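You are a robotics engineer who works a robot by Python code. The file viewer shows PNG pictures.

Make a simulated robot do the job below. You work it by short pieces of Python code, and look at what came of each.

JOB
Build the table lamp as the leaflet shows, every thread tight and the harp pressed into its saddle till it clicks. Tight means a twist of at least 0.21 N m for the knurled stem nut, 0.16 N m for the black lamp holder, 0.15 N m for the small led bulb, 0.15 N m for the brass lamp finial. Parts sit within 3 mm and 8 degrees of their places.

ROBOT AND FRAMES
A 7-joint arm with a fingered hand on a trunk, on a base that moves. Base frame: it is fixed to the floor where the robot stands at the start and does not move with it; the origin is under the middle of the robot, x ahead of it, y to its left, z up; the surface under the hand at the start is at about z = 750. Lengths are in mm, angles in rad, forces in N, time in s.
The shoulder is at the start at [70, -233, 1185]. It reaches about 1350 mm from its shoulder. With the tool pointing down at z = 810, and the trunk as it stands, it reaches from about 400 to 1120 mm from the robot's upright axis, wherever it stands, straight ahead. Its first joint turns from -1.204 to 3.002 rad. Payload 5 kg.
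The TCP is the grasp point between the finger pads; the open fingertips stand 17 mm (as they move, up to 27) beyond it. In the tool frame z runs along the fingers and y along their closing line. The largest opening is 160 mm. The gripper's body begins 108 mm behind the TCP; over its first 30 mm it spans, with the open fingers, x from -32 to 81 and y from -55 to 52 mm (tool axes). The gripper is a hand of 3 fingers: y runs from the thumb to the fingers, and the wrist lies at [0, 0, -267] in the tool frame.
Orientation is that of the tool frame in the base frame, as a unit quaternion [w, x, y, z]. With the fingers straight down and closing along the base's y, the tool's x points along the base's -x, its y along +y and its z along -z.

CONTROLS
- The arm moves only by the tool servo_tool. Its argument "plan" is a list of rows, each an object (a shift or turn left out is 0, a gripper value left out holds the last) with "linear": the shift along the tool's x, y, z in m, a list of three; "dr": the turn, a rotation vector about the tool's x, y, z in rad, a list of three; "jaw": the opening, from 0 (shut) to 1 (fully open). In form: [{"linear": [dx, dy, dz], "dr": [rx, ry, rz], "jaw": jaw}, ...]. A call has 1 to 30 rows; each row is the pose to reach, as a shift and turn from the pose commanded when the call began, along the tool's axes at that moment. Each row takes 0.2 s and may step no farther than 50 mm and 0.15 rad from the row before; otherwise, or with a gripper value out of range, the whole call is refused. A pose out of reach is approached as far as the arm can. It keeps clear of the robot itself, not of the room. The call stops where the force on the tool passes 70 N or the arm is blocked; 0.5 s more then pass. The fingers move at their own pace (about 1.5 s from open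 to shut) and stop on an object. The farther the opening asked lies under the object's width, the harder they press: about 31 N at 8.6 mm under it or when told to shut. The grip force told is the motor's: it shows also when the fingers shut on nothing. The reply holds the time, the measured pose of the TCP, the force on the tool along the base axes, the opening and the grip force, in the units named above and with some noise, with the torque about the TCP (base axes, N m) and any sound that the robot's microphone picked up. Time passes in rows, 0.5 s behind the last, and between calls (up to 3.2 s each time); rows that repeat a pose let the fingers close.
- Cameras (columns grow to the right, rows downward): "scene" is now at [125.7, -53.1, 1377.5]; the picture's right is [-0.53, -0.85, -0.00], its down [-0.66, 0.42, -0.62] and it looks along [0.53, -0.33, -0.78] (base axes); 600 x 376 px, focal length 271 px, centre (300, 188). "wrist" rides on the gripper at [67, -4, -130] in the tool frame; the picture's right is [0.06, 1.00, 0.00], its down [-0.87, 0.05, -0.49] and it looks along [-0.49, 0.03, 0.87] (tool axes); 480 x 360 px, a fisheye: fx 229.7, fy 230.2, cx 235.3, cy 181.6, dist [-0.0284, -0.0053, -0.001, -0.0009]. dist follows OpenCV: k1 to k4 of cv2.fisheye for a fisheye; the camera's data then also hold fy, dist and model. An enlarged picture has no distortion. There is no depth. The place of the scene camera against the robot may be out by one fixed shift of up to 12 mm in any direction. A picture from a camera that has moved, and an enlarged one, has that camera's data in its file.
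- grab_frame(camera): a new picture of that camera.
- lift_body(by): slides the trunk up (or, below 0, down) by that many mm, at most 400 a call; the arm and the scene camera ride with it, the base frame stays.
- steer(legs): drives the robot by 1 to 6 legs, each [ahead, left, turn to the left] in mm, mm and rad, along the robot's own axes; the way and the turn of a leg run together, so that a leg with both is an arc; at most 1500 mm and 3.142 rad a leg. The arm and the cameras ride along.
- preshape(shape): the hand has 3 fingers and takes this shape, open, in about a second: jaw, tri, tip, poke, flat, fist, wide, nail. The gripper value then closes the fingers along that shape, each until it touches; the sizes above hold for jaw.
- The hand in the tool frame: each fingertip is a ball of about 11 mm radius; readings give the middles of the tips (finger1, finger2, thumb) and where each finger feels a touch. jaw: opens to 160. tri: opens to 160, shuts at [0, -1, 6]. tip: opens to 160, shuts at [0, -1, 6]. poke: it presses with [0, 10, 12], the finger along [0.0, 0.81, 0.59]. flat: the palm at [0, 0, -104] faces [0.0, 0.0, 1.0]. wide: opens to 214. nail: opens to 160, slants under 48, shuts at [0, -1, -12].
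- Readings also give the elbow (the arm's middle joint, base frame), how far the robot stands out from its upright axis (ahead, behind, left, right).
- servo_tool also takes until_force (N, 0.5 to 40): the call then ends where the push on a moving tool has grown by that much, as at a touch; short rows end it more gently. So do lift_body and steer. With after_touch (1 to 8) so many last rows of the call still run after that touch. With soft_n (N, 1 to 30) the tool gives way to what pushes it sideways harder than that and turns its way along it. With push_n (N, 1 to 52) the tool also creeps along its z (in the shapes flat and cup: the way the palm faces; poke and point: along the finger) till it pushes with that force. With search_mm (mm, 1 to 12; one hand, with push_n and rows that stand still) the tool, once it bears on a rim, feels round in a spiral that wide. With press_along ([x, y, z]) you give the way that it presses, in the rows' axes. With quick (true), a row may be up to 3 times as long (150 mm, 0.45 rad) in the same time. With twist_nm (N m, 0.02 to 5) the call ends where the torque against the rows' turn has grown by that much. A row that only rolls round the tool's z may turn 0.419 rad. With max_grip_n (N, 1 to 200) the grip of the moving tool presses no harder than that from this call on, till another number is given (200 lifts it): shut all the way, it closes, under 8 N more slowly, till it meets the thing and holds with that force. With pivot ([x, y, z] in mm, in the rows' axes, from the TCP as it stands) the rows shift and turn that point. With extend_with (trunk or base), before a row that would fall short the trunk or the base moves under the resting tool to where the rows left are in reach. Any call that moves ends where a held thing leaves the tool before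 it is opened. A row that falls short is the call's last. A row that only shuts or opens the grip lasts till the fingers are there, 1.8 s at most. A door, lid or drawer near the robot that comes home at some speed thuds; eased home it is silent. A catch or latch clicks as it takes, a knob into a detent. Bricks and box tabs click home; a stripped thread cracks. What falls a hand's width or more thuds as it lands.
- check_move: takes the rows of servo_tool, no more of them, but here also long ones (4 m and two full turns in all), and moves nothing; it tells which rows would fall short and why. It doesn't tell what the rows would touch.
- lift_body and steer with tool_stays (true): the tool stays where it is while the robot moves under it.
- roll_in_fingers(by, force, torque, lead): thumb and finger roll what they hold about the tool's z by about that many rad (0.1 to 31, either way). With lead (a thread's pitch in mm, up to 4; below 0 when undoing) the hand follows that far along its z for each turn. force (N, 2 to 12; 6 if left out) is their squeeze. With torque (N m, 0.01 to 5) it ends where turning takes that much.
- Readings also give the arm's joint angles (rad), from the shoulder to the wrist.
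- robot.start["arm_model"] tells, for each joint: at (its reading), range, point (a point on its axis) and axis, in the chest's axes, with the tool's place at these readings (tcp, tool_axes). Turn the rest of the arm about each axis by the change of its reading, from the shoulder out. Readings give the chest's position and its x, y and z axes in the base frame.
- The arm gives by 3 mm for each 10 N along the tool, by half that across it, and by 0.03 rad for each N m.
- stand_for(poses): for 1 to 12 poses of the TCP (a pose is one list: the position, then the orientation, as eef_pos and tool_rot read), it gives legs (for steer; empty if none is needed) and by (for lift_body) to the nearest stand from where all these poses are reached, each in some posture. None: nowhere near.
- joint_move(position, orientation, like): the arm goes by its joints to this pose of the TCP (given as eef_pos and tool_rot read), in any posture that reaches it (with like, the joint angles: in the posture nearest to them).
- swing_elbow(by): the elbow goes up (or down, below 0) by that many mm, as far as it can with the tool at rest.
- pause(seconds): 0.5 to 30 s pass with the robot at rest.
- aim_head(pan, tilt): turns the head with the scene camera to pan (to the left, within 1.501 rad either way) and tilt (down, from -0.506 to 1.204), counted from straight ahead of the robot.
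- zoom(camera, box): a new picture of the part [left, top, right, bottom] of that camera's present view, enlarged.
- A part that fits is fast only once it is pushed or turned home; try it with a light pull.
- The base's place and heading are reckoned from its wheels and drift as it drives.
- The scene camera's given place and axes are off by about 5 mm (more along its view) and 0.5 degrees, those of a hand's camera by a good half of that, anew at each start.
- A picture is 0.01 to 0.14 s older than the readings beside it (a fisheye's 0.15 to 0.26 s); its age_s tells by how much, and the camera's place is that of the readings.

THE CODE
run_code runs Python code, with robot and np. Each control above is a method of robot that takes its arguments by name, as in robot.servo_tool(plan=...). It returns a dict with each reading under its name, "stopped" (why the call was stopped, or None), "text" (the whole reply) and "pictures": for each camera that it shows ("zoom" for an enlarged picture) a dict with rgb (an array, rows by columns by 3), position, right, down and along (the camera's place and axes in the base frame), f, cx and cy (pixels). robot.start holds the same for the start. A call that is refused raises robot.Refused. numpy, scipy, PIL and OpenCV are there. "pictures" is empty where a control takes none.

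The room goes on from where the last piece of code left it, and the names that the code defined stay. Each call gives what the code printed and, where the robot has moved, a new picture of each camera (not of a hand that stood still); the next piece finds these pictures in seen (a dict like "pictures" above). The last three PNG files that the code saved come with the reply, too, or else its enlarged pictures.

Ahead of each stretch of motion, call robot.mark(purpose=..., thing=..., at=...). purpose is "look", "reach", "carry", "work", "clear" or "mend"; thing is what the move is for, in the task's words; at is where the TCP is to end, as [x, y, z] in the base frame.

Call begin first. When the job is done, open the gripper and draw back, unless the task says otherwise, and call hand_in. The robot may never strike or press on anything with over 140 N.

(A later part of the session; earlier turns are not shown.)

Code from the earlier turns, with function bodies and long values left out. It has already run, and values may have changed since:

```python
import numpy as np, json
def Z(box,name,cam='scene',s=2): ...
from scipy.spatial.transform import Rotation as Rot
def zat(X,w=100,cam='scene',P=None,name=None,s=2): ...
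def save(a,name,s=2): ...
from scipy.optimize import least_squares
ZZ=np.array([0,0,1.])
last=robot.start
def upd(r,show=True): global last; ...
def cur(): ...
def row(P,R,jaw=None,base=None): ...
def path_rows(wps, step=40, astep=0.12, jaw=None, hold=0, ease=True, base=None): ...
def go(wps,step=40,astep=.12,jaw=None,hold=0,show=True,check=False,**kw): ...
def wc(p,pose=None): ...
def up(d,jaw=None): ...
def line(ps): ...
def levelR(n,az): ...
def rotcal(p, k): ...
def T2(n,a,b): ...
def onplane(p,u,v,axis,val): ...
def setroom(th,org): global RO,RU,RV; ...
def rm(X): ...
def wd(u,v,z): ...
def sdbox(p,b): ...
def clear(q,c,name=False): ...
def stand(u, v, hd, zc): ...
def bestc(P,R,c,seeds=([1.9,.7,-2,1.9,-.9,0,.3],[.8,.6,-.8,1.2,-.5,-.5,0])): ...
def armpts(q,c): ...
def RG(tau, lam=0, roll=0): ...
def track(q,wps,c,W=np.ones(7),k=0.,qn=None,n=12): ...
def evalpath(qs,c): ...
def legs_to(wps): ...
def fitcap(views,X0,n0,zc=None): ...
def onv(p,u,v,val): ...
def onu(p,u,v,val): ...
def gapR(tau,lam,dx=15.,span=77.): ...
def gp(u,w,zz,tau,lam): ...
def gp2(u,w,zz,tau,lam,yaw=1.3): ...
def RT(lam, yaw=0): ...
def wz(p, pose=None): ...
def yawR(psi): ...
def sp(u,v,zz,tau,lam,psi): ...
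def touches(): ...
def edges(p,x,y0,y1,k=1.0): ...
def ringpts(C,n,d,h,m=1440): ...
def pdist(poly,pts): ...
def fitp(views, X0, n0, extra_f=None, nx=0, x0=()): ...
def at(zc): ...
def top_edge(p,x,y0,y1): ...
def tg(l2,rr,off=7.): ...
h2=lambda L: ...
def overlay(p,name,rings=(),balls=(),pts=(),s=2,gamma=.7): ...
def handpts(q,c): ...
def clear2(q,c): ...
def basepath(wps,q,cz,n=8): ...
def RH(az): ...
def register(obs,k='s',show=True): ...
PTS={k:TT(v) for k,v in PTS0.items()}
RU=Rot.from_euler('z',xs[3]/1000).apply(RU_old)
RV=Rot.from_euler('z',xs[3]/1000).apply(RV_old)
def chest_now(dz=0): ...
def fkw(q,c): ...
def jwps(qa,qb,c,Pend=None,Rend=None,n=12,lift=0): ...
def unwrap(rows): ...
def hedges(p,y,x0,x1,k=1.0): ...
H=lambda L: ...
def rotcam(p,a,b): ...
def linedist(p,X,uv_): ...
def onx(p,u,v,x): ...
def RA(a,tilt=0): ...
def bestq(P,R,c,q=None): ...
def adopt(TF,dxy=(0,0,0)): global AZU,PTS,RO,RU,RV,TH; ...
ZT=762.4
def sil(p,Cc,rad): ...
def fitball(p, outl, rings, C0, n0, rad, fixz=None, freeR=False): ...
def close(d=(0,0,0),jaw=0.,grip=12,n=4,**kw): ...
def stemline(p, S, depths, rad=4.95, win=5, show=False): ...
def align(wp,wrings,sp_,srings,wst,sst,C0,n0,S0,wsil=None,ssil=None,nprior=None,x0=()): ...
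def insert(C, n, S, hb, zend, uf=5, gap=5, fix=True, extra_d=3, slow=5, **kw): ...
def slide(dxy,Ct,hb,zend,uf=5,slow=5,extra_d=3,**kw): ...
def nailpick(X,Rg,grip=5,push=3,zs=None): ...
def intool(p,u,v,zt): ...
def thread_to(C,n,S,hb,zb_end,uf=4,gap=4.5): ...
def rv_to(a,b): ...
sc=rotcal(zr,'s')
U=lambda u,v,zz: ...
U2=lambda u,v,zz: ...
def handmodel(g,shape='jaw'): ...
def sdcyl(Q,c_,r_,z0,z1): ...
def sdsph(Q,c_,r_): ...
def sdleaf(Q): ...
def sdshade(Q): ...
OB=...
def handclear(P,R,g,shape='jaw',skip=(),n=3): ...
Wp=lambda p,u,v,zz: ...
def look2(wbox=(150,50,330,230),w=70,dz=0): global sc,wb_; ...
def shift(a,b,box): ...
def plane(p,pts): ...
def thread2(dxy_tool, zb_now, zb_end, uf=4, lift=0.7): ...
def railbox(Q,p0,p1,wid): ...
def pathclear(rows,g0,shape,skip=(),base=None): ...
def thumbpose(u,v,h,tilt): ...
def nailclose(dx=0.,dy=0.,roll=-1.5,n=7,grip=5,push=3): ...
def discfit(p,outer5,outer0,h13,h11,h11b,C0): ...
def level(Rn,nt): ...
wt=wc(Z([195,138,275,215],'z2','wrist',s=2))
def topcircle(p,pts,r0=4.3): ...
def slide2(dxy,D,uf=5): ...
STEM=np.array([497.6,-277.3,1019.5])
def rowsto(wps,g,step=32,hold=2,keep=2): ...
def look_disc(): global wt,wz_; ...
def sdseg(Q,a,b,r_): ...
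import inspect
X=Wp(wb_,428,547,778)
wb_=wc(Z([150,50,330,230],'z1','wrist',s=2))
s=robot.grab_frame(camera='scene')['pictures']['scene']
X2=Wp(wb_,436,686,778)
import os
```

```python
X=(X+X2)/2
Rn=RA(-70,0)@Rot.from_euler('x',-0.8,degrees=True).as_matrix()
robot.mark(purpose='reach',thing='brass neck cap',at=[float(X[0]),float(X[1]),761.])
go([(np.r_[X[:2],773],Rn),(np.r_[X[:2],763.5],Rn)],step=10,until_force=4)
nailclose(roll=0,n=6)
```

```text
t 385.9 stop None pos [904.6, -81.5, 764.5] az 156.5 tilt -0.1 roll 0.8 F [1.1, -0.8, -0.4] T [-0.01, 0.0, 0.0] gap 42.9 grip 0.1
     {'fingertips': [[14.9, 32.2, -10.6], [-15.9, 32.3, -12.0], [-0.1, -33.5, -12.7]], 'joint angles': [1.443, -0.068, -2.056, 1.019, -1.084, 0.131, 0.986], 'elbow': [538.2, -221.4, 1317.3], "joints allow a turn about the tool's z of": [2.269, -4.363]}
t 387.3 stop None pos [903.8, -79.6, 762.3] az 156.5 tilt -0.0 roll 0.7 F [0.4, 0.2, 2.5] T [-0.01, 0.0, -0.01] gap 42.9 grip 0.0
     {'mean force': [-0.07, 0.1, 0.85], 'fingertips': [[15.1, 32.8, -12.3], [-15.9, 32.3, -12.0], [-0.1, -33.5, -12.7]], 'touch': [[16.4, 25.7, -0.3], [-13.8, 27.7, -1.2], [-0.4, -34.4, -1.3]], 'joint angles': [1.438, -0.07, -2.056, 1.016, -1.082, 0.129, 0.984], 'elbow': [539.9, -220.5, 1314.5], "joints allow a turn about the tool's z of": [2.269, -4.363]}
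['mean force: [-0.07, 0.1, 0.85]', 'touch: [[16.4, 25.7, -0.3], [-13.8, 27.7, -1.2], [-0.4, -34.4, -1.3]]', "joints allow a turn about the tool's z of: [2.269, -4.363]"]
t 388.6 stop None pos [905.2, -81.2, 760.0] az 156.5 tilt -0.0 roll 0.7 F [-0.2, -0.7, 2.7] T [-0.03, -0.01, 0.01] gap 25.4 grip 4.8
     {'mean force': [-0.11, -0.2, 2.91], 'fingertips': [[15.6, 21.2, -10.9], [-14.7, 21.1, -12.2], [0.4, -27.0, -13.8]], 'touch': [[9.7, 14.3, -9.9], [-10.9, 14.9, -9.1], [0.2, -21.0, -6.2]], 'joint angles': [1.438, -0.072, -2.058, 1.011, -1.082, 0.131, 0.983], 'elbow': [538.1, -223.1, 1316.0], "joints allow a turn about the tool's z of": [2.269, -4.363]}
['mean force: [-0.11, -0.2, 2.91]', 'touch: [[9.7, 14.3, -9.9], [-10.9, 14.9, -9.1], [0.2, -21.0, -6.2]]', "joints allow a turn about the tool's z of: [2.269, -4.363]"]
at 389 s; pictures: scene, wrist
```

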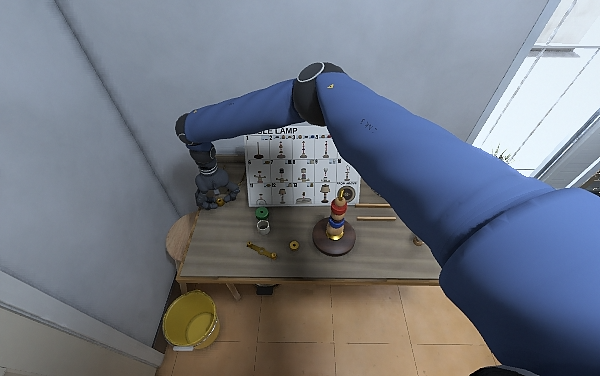

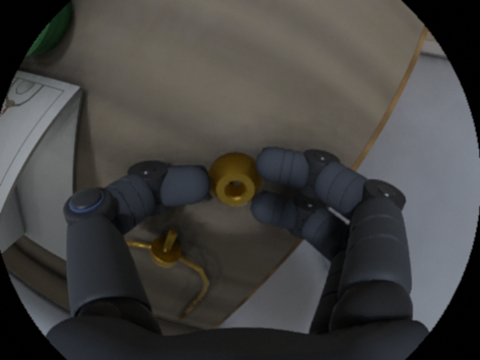

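```python
robot.mark(purpose='carry',thing='brass neck cap',at=[497.6,-277.3,978.])
r=upd(robot.servo_tool(plan=[up(d) for d in (4,10,18,24,24)]))
look_disc()
```

```text
t 390.1 stop None pos [904.8, -81.5, 782.7] az 156.5 tilt -0.1 roll 0.8 F [0.5, -0.4, -0.4] T [0.01, 0.03, -0.03] gap 23.0 grip 4.8
     {'fingertips': [[14.5, 20.9, -10.5], [-14.7, 21.1, -12.2], [-0.2, -25.5, -13.3]], 'touch': [[10.6, 14.1, -5.0], [-8.7, 14.2, -3.0], [0.4, -17.0, -8.8]], 'joint angles': [1.463, -0.058, -2.037, 1.044, -1.105, 0.131, 0.993], 'elbow': [541.2, -224.1, 1328.0], "joints allow a turn about the tool's z of": [2.269, -4.363]}
at 390 s; pictures: scene, wrist, z2.png, z3.png
```

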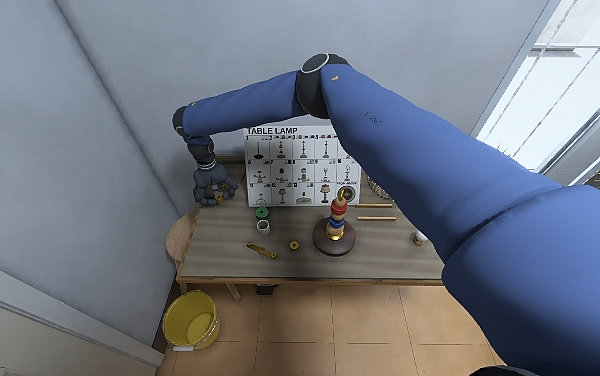

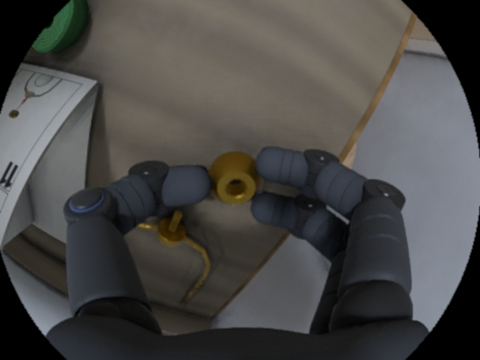

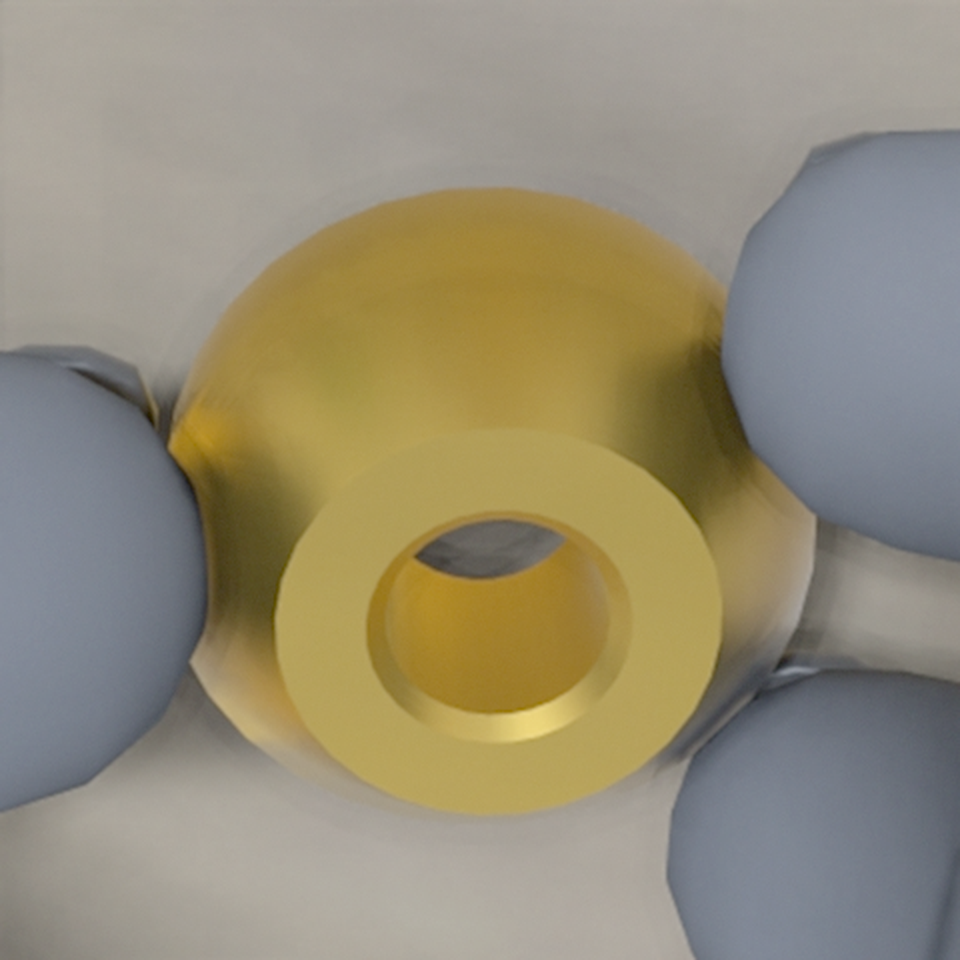

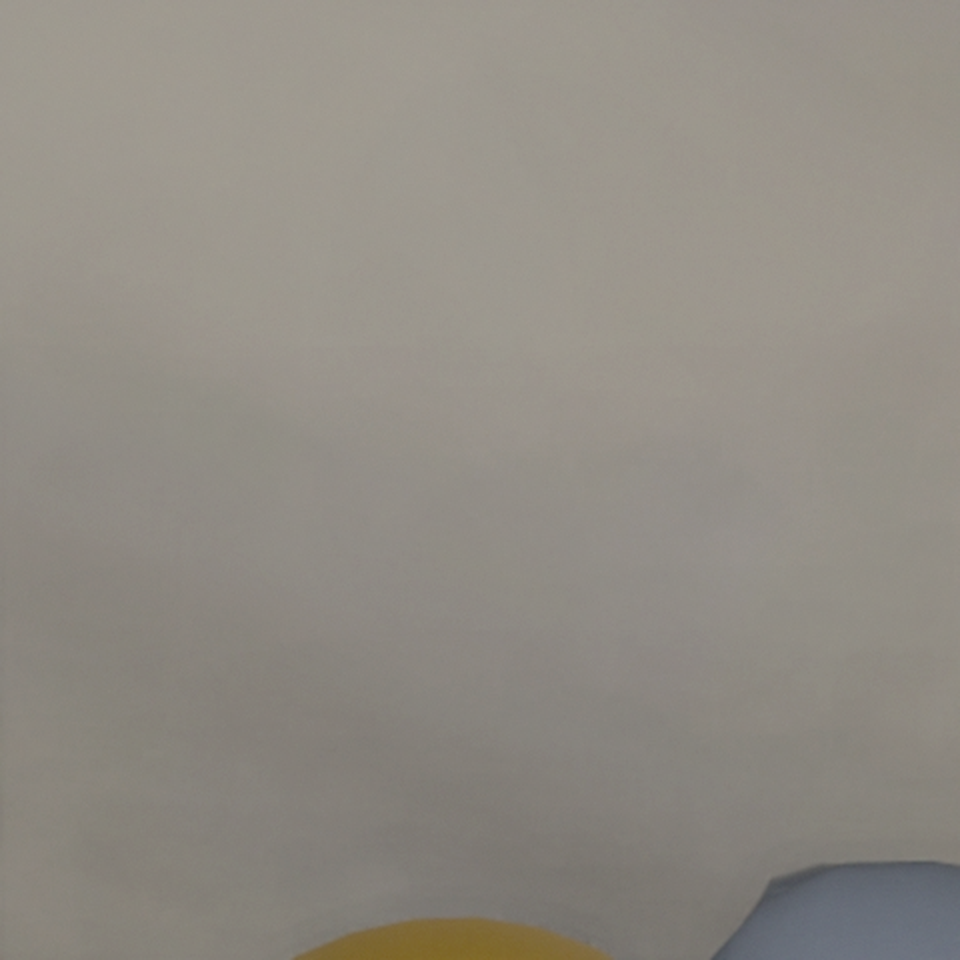

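```python
P,R=cur()
rings=[(22,15.5,H([(277,620),(721,620),(500,427),(497,814)])),(13.2,15.5,H([(367,625),(632,625),(500,511),(500,743)])),(11.2,14.5,H([(386,620),(610,618),(497,714)])),(11.2,1,H([(415,557),(480,578),(565,540)])),(34,lambda x:x[0],H([(490,188),(250,275),(700,268),(817,540)]))]
C,n,xx,e=fitp([(wt,rings)],P+[0,0,2],ZZ,x0=[2.])
Ct=R.T@(C-P);nt=R.T@n;print(Ct,nt*100,xx,e)
overlay(wt,'o1',[(C,n,22,15.5),(C,n,13.2,15.5),(C,n,11.2,1),(C,n,34,xx[0])])
```

```text
[ 2.18 -0.21 -4.23] [ -0.34   3.02 -99.95] [2.26] 6.07
at 390 s; pictures: o1.png
```

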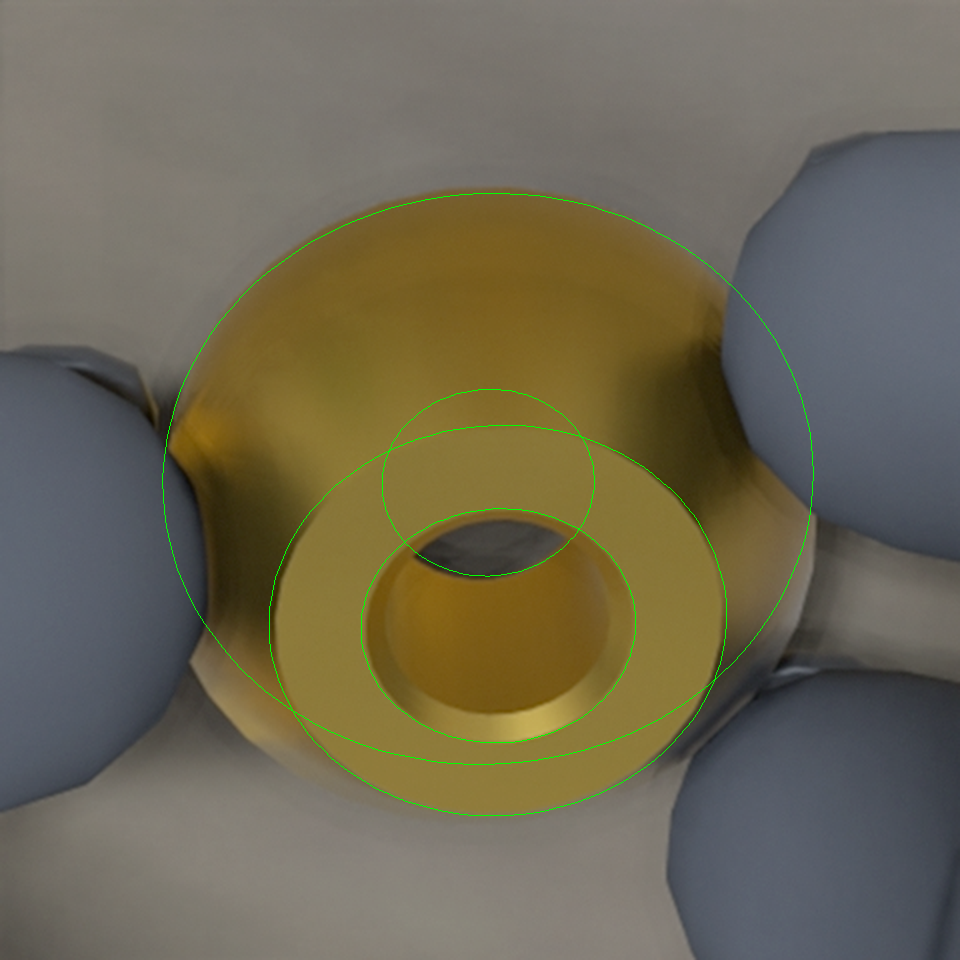

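```python
rings=[(lambda x:x[0],15.5,H([(277,620),(721,620),(500,427),(497,814)])),(13.2,15.5,H([(367,625),(632,625),(500,511),(500,743)])),(11.2,14.5,H([(386,620),(610,618),(497,714)])),(11.2,lambda x:x[1],H([(415,557),(480,578),(565,540)]))]
C,n,xx,e=fitp([(wt,rings)],P+[0,0,2],ZZ,x0=[22.,1.],extra_f=lambda C,n,x:[(x[1]-1)*2])
Ct=R.T@(C-P);nt=R.T@n;print(Ct,nt*100,xx,e)
OB.pop('neck',None)
Rs=RA(-45,0);Ps=np.r_[STEM[:2],STEM[2]+12]-Rs@Ct
wps=[(P+[0,0,60]-RV*10,R),(wd(130,270,960),RA(-62)),(wd(330,200,1055),RA(-52)),(Ps+[0,0,14]-RU*25,Rs),(Ps,Rs)]
rows=path_rows(wps,42,.12,hold=2);print(len(rows),pathclear(rows,23,'nail'));print(robot.check_move(plan=rows)['text'])
```

```text
[-0.12 -0.33 -1.03] [  1.98   5.13 -99.85] [22.07  0.45] 1.09
18 [(36.0, 'leaflet'), (34.5, 'leaflet'), (31.9, 'leaflet'), (41.4, 'leaflet'), (64.2, 'leaflet'), (90.5, 'leaflet'), (108.4, 'leaflet'), (124.7, 'leaflet'), (138.3, 'leaflet'), (149.6, 'leaflet'), (128.6, 'lamp'), (92.8, 'lamp'), (61.6, 'lamp'), (35.6, 'lamp'), (21.0, 'lamp'), (17.6, 'lamp'), (17.6, 'lamp'), (17.6, 'lamp')]
every row is in reach
fingertips at the last pose, as now bent (base frame): [[482.0, -255.0, 1043.0], [512.0, -254.0, 1044.0], [498.0, -302.0, 1045.0]]
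at 390 s; pictures: scene, wrist
```

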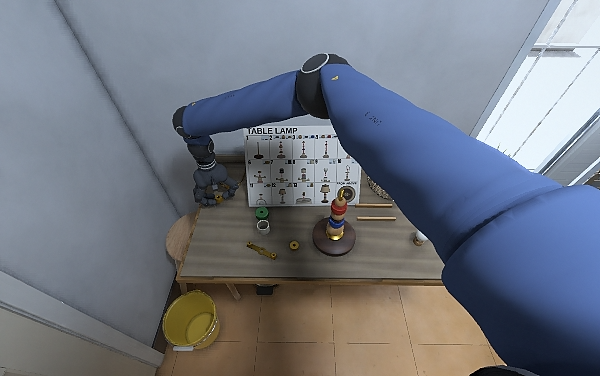

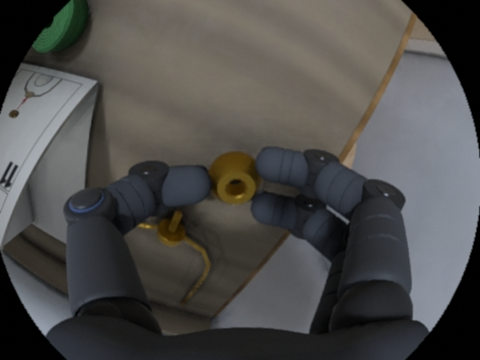

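```python
Rs=level(RA(-45,0),nt);Ps=np.r_[STEM[:2],STEM[2]+12]-Rs@Ct
wps=[(P+[0,0,60]-RV*10,R),(wd(130,270,960),RA(-62)),(wd(330,200,1055),RA(-52)),(Ps+[0,0,14]-RU*25,Rs),(Ps,Rs)]
go(wps,step=40,hold=2)
look2((185,100,285,215),w=50,dz=5)
```

```text
t 394.0 stop None pos [497.8, -275.7, 1032.5] az 181.3 tilt -1.2 roll 2.8 F [-0.8, -1.0, -0.4] T [0.0, 0.0, 0.0] gap 22.5 grip 4.9
     {'mean force': [-0.16, -0.52, -0.75], 'fingertips': [[15.3, 21.1, -12.2], [-15.2, 21.4, -10.8], [-0.2, -25.5, -13.3]], 'touch': [[8.8, 14.3, -3.2], [-9.0, 13.2, -2.6], [0.3, -17.5, -8.6]], 'joint angles': [1.927, 0.792, -2.068, 2.161, -1.222, 0.119, 0.719], 'elbow': [168.0, -514.3, 1534.3], "joints allow a turn about the tool's z of": [2.269, -3.665]}
at 394 s; pictures: scene, wrist, z1.png, sA.png
```

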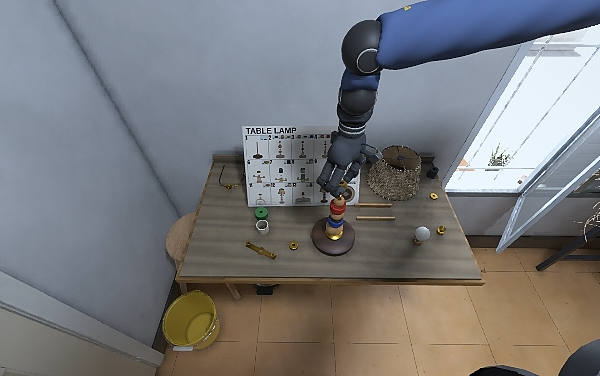

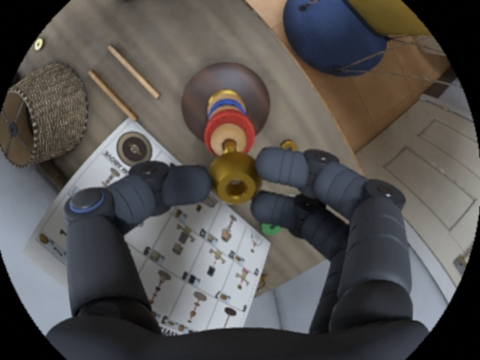

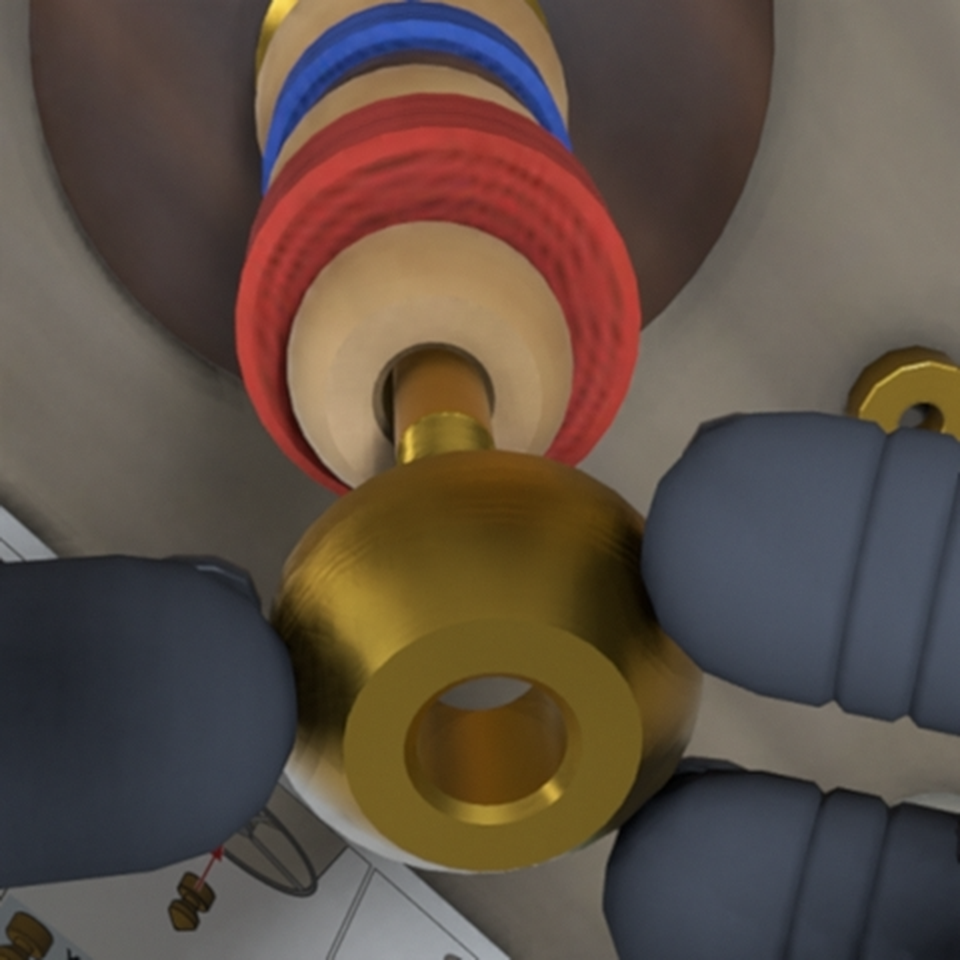

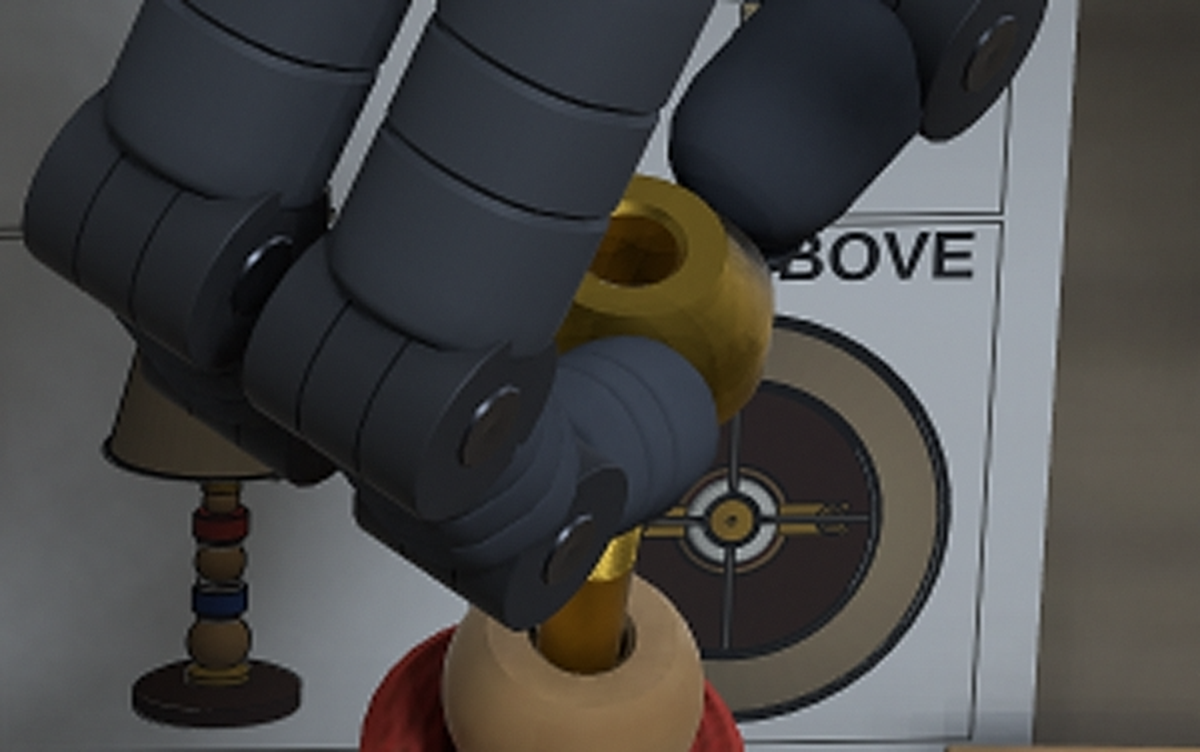

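```python
P,R=cur()
wr=[(22.07,15.5,H([(344,748),(642,738),(495,618),(490,869)])),(13.2,15.5,H([(404,750),(581,742),(495,673),(491,825)])),(11.2,14.5,H([(418,745),(567,740),(490,805)])),(11.2,.45,H([(440,698),(485,710),(532,686)]))]
sr=[(22.07,15.5,H([(727,243),(650,176),(630,313),(700,292)])),(13.2,15.5,H([(688,245),(635,206),(630,287)]))]
C,n,S=align(wb_,wr,sc,sr,H([(441.5,400),(446,440)]),H([(582.5,640)]),P+R@Ct,R@nt,STEM)
print(C,n*100,S,'tool',R.T@(C-P),'C-S',C-S)
overlay(sc,'o1',[(C,n,22.07,15.5),(C,n,13.2,15.5),(S,ZZ,9.9,-30),(S,ZZ,9.9,-43)])
```

```text
res [ 0.1 -0.3 -0.6  0.7  0.   0.4 -0.1 -0.9  0.4  0.1 -0.1 -0.1 -0.8  0.6 -0.5 -0.2  0.9  1.4 -0.6  1.9 -0.5 -0.1  0.1  0.  -0.  -0.1] scene rot [-0.  -3.5] []
[ 498.33 -276.04 1032.19] [ 4.13  0.99 99.91] [ 497.24 -277.52 1019.5 ] tool [-0.53 -0.37  0.28] C-S [ 1.09  1.48 12.69]
at 394 s; pictures: o1.png
```

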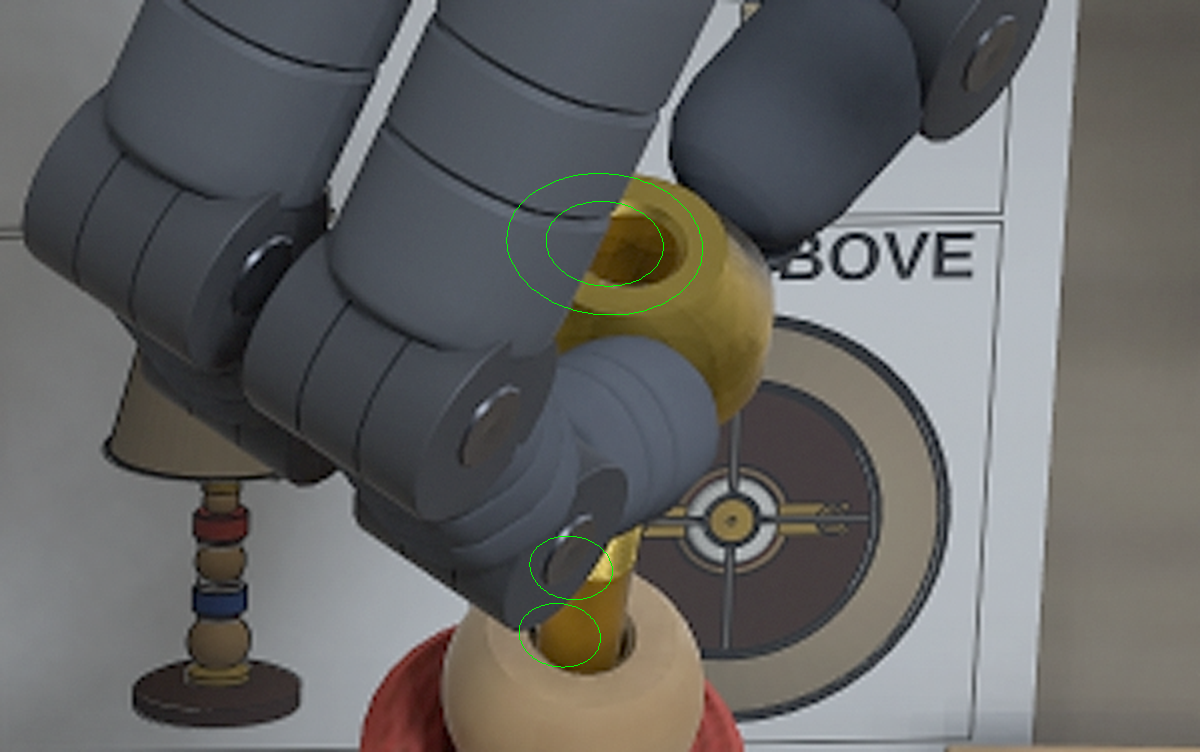

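```python
n2=np.array([.022,.008,1]);n2/=np.linalg.norm(n2)
Ct=thread_to(C,n2,S,0,975.5,uf=3)
```

```text
t 397.2 stop stopped in row 10: the force on the tool changed by as much as was asked; the commanded pose now lies on the row's line, as far along as the tool got pos [497.0, -277.4, 994.9] az 181.4 tilt -0.1 roll 3.1 F [-0.5, 1.7, -0.3] T [0.0, 0.0, 0.0] gap 22.6 grip 4.9
     {'fingertips': [[15.3, 21.1, -12.2], [-15.2, 21.4, -10.8], [0.3, -24.5, -13.1]], 'touch': [[9.4, 15.0, -1.4], [-9.3, 13.9, -0.2], [0.8, -16.1, -4.9]], 'joint angles': [1.868, 0.799, -2.086, 2.149, -1.178, 0.049, 0.696], 'elbow': [169.4, -516.6, 1506.7], "joints allow a turn about the tool's z of": [2.269, -3.665], 'stopped in row 10': "the force on the tool changed by as much as was asked; the commanded pose now lies on the row's line, as far along as the tool got"}
['touch: [[9.4, 15.0, -1.4], [-9.3, 13.9, -0.2], [0.8, -16.1, -4.9]]', "joints allow a turn about the tool's z of: [2.269, -3.665]", "stopped in row 10: the force on the tool changed by as much as was asked; the commanded pose now lies on the row's line, as far along as the tool got"]
rows 12 bottom z 994.6 want 975.5 stem top in tool [ -0.2    1.2  -24.57]
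at 397 s; pictures: scene, wrist
```

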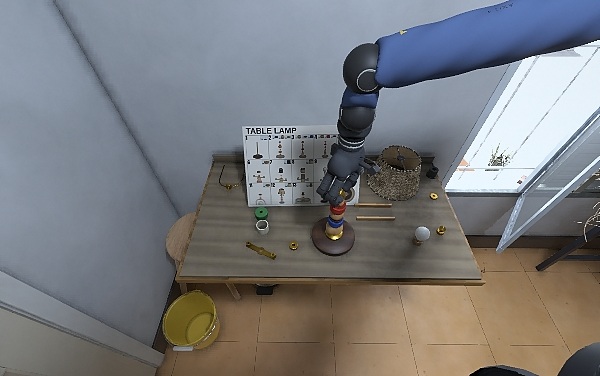

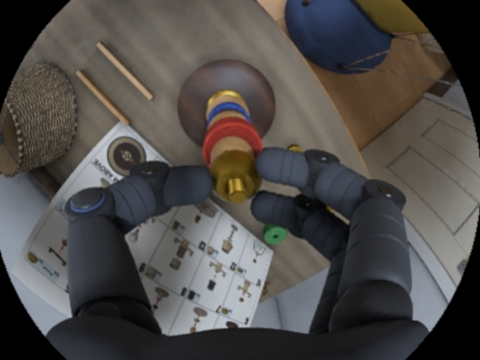

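```python
slide2([-0.1,0.7],19.5,uf=5)
look2((185,100,285,215),w=50,dz=-25)
```

```text
t 399.2 stop stopped in row 8: the force on the tool changed by as much as was asked; the commanded pose now lies on the row's line, as far along as the tool got pos [496.4, -277.6, 980.3] az 181.4 tilt -0.1 roll 3.1 F [-0.3, 1.1, 1.4] T [0.0, 0.01, 0.01] gap 22.6 grip 5.3
     {'fingertips': [[15.3, 21.1, -12.2], [-15.2, 21.4, -10.8], [-0.2, -25.5, -14.4]], 'touch': [[8.8, 13.5, -2.1], [-9.2, 14.0, -1.2], [0.3, -17.0, -5.3]], 'joint angles': [1.843, 0.798, -2.089, 2.142, -1.171, 0.028, 0.691], 'elbow': [167.7, -515.7, 1497.3], "joints allow a turn about the tool's z of": [2.269, -3.665], 'stopped in row 8': "the force on the tool changed by as much as was asked; the commanded pose now lies on the row's line, as far along as the tool got"}
['touch: [[8.8, 13.5, -2.1], [-9.2, 14.0, -1.2], [0.3, -17.0, -5.3]]', "joints allow a turn about the tool's z of: [2.269, -3.665]", "stopped in row 8: the force on the tool changed by as much as was asked; the commanded pose now lies on the row's line, as far along as the tool got"]
went down 14.6 of 19.5
at 399 s; pictures: scene, wrist, z1.png, sA.png
```

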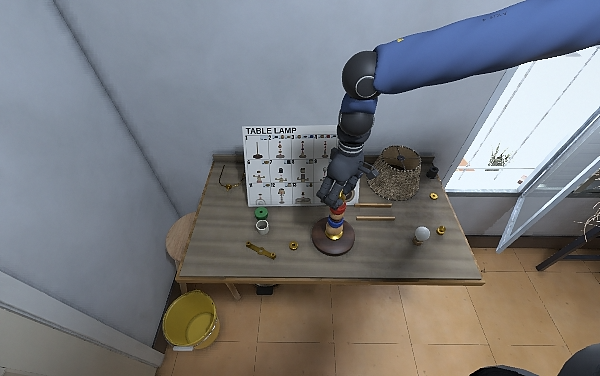

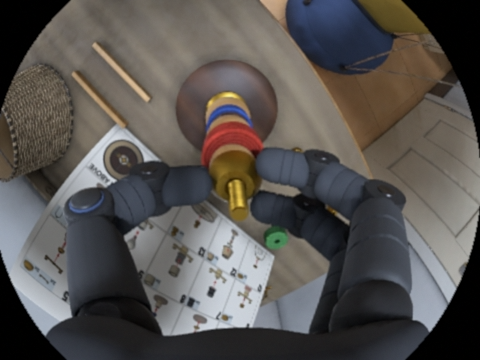

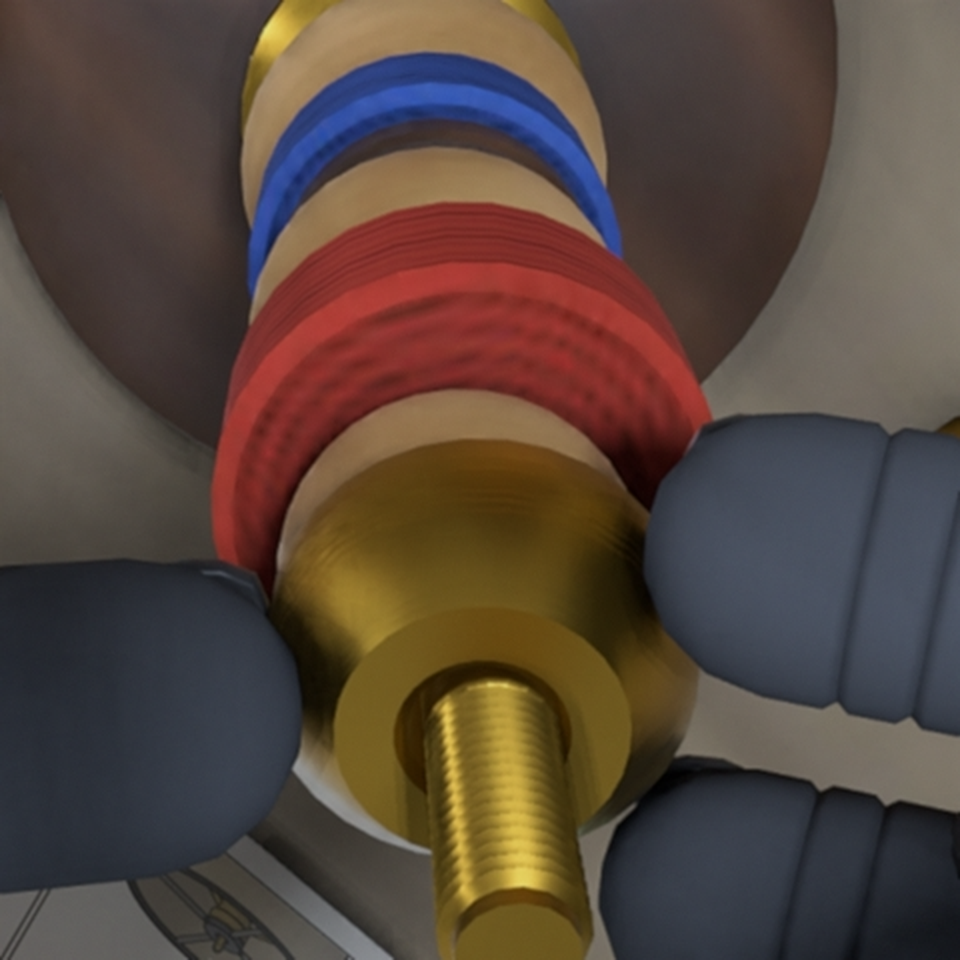

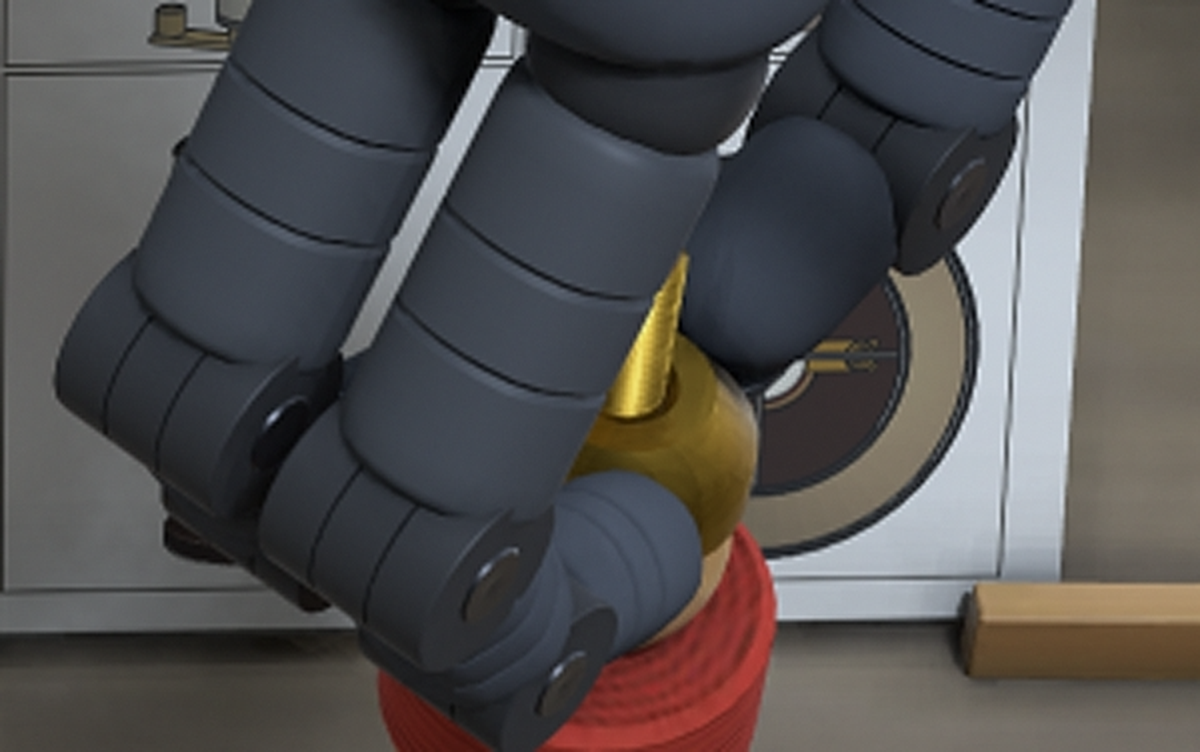

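```python
P,R=cur();STK=992
dv=rm(PTS['cupB'])-rm(PTS['cupA']);aS=np.degrees(np.arctan2(dv[1],dv[0]));print(aS)
Xs=PTS['sad'].copy();Rg=RA(aS,0)
print(handclear(np.r_[Xs[:2],761],Rg,40,'nail',n=4))
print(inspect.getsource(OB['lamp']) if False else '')
wps=[(P+[0,0,25],R),(P+[0,0,58]-RU*8,RA(-44)),(wd(400,165,1035),RA(-40)),(wd(285,140,920),RA(-32)),(np.r_[Xs[:2],830],Rg),(np.r_[Xs[:2],783],Rg)]
rows=[row(P,R,41/160)]*2+path_rows(wps,38,.12,jaw=41/160,hold=2)
print(len(rows),pathclear(rows,23,'nail'));print(robot.check_move(plan=rows)['text'])
```

```text
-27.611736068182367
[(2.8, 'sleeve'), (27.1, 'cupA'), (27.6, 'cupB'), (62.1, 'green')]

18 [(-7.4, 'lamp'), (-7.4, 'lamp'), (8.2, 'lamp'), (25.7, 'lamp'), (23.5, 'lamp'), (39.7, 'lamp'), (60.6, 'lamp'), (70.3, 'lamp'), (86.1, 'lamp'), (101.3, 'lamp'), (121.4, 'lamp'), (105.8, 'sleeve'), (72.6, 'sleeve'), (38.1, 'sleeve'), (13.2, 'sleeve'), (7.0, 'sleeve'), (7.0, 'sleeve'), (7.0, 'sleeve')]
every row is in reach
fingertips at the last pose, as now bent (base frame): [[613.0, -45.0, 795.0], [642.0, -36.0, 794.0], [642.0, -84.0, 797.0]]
at 399 s; pictures: scene, wrist
```

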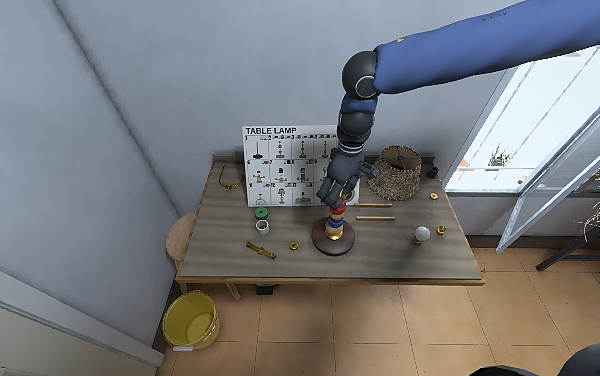

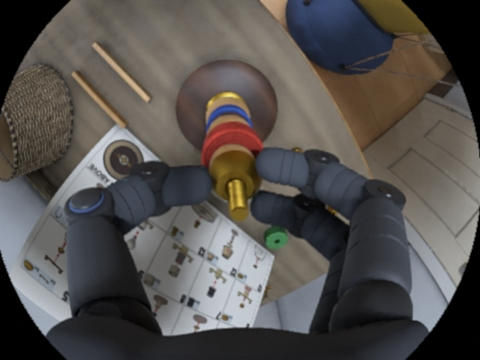

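```python
robot.mark(purpose='clear',thing='brass neck cap',at=[float(v) for v in P+[0,0,55]])
upd(robot.servo_tool(plan=[row(P,R,39/160)]*2+[row(P+[0,0,8],R,39/160),row(P+[0,0,28],R,39/160),row(P+[0,0,50],R,39/160)]),False)
robot.mark(purpose='reach',thing='saddle',at=[float(Xs[0]),float(Xs[1]),761.])
wps=[(P+[0,0,60]-RU*15,RA(-44)),(wd(400,165,1035),RA(-40)),(wd(285,140,920),RA(-32)),(np.r_[Xs[:2],835],Rg),(np.r_[Xs[:2],790],Rg)]
go(wps,step=40,hold=2)
wb_=wc(Z([135,30,335,290],'z1','wrist',s=2))
s0=rotcal(robot.grab_frame(camera='scene')['pictures']['scene'],'s');sc=rotcal(zat(STEM+[0,0,-30],60,P=s0,name='sA'),'s')
```

```text
t 404.6 stop None pos [633.8, -59.6, 790.7] az 198.9 tilt 0.2 roll 0.2 F [0.8, 0.1, 0.4] T [0.03, 0.04, 0.01] gap 38.6 grip 0.1
     {'mean force': [0.72, -0.04, -0.25], 'fingertips': [[14.6, 30.6, -12.1], [-16.0, 29.8, -11.8], [-0.1, -32.5, -14.1]], 'joint angles': [1.546, 0.253, -2.114, 1.861, -1.047, -0.175, 0.66], 'elbow': [441.0, -372.1, 1371.3], "joints allow a turn about the tool's z of": [2.443, -3.84]}
at 405 s; pictures: scene, wrist, z1.png, sA.png
```

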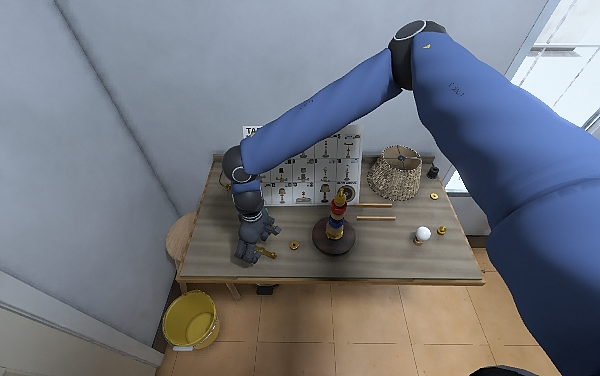

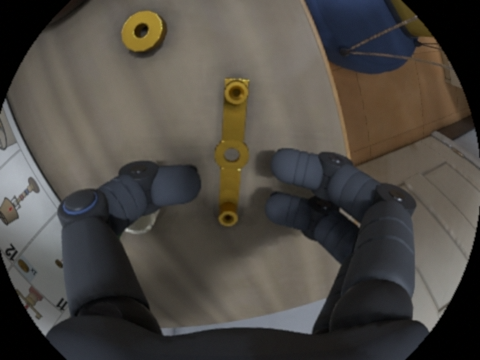

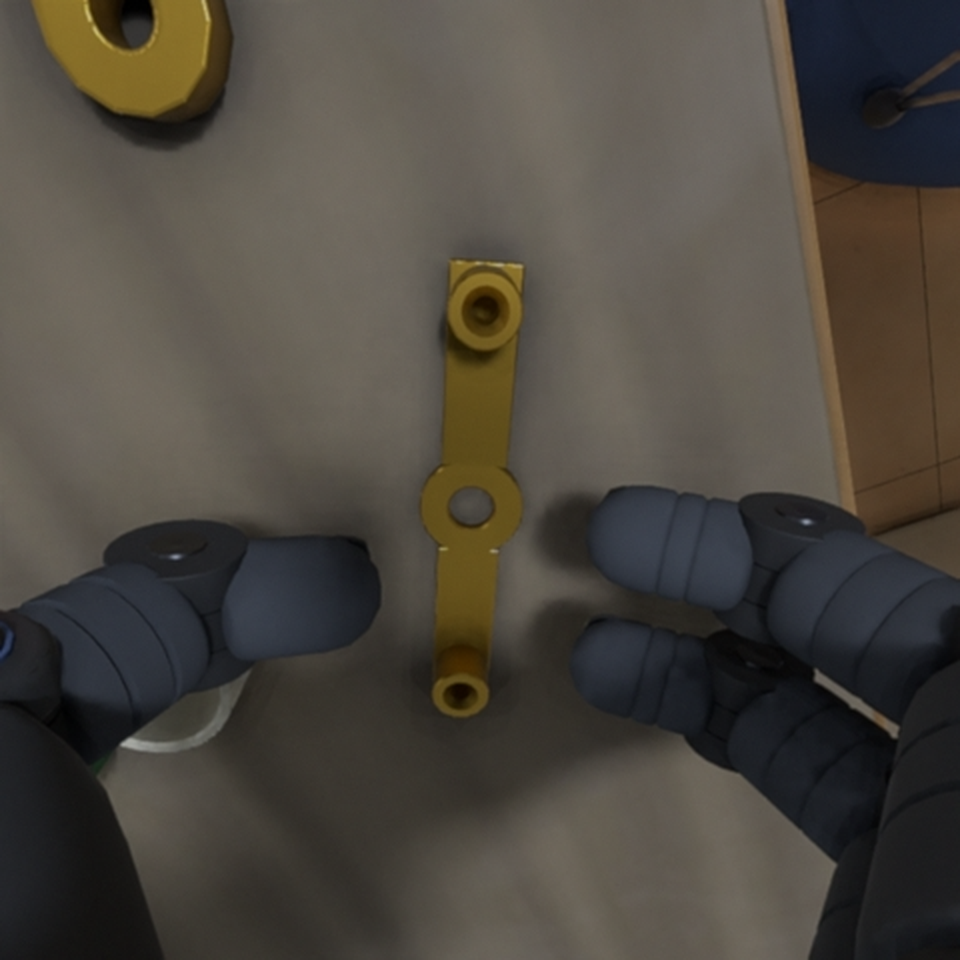

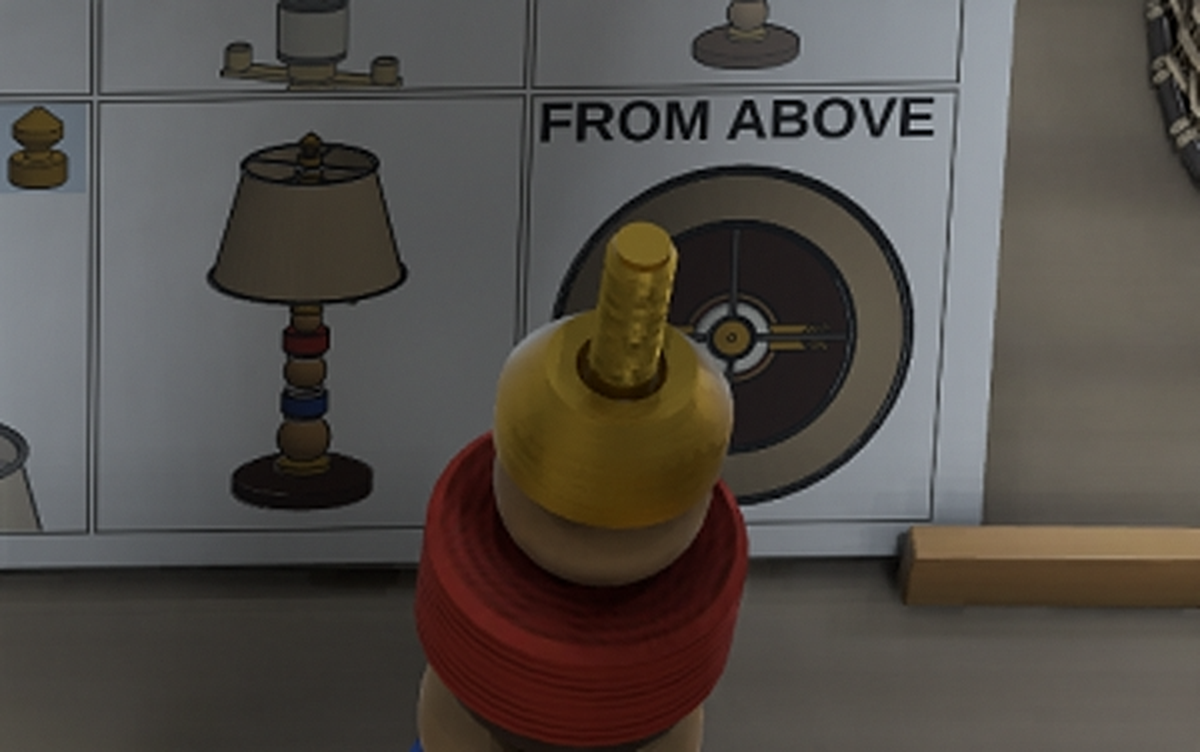

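```python
P,R=cur()
Xh=Wp(wb_,471.5,505.5,ZT+3.5);cB=Wp(wb_,484.5,311,ZT+17.5);cA=Wp(wb_,460.5,694,ZT+17.5)
print('hole',Xh,R.T@(Xh-P),'cups',R.T@(cB-P),R.T@(cA-P),np.linalg.norm(cA-cB),'mid',(cA+cB)/2)
print('boss',np.linalg.norm(Wp(wb_,421,505,ZT+3.5)-Wp(wb_,522,507,ZT+3.5)),'hole',np.linalg.norm(Wp(wb_,448,505,ZT+3.5)-Wp(wb_,495,506,ZT+3.5)),'plate',np.linalg.norm(Wp(wb_,443,420,ZT+3.5)-Wp(wb_,512,422,ZT+3.5)))
sl=[R.T@(Wp(wb_,u,v,ZT+31)-P) for u,v in((121,745),(160,753),(200,745),(230,720),(251,672))];print(np.round(sl,1))
rr=least_squares(lambda x:np.hypot(*(np.array(sl)[:,:2]-x).T)-21.2,[-35,-75]);print('sleeve in tool',rr.x,rr.fun.round(1),rm(P+R@np.r_[rr.x,0]))
wnut=wc(Z([110,0,180,70],'z2','wrist',s=2));POSE_N=(P,R)
wsad=wc(Z([205,65,265,125],'z3','wrist',s=2))
wsad2=wc(Z([200,125,260,185],'z1','wrist',s=2))
```

```text
hole [630.76 -63.72 765.9 ] [ 4.27 -3.   24.78] cups [51.28 -2.89 10.65] [-43.95  -3.13  10.9 ] 95.23147759767923 mid [631.32 -63.59 779.9 ]
boss 25.10182241284381 hole 11.676704656009614 plate 16.06923572357172
[[-54.2 -87.7  -2.9]
 [-56.4 -78.4  -2.8]
 [-53.1 -67.9  -2.8]
 [-44.4 -59.4  -2.8]
 [-29.4 -52.7  -2.8]]
sleeve in tool [-34.51 -76.17] [ 1.7  0.8 -0.8 -1.7  2.8] [242.61 221.13 790.52]
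at 405 s; pictures: z2.png, z3.png, z1.png
```

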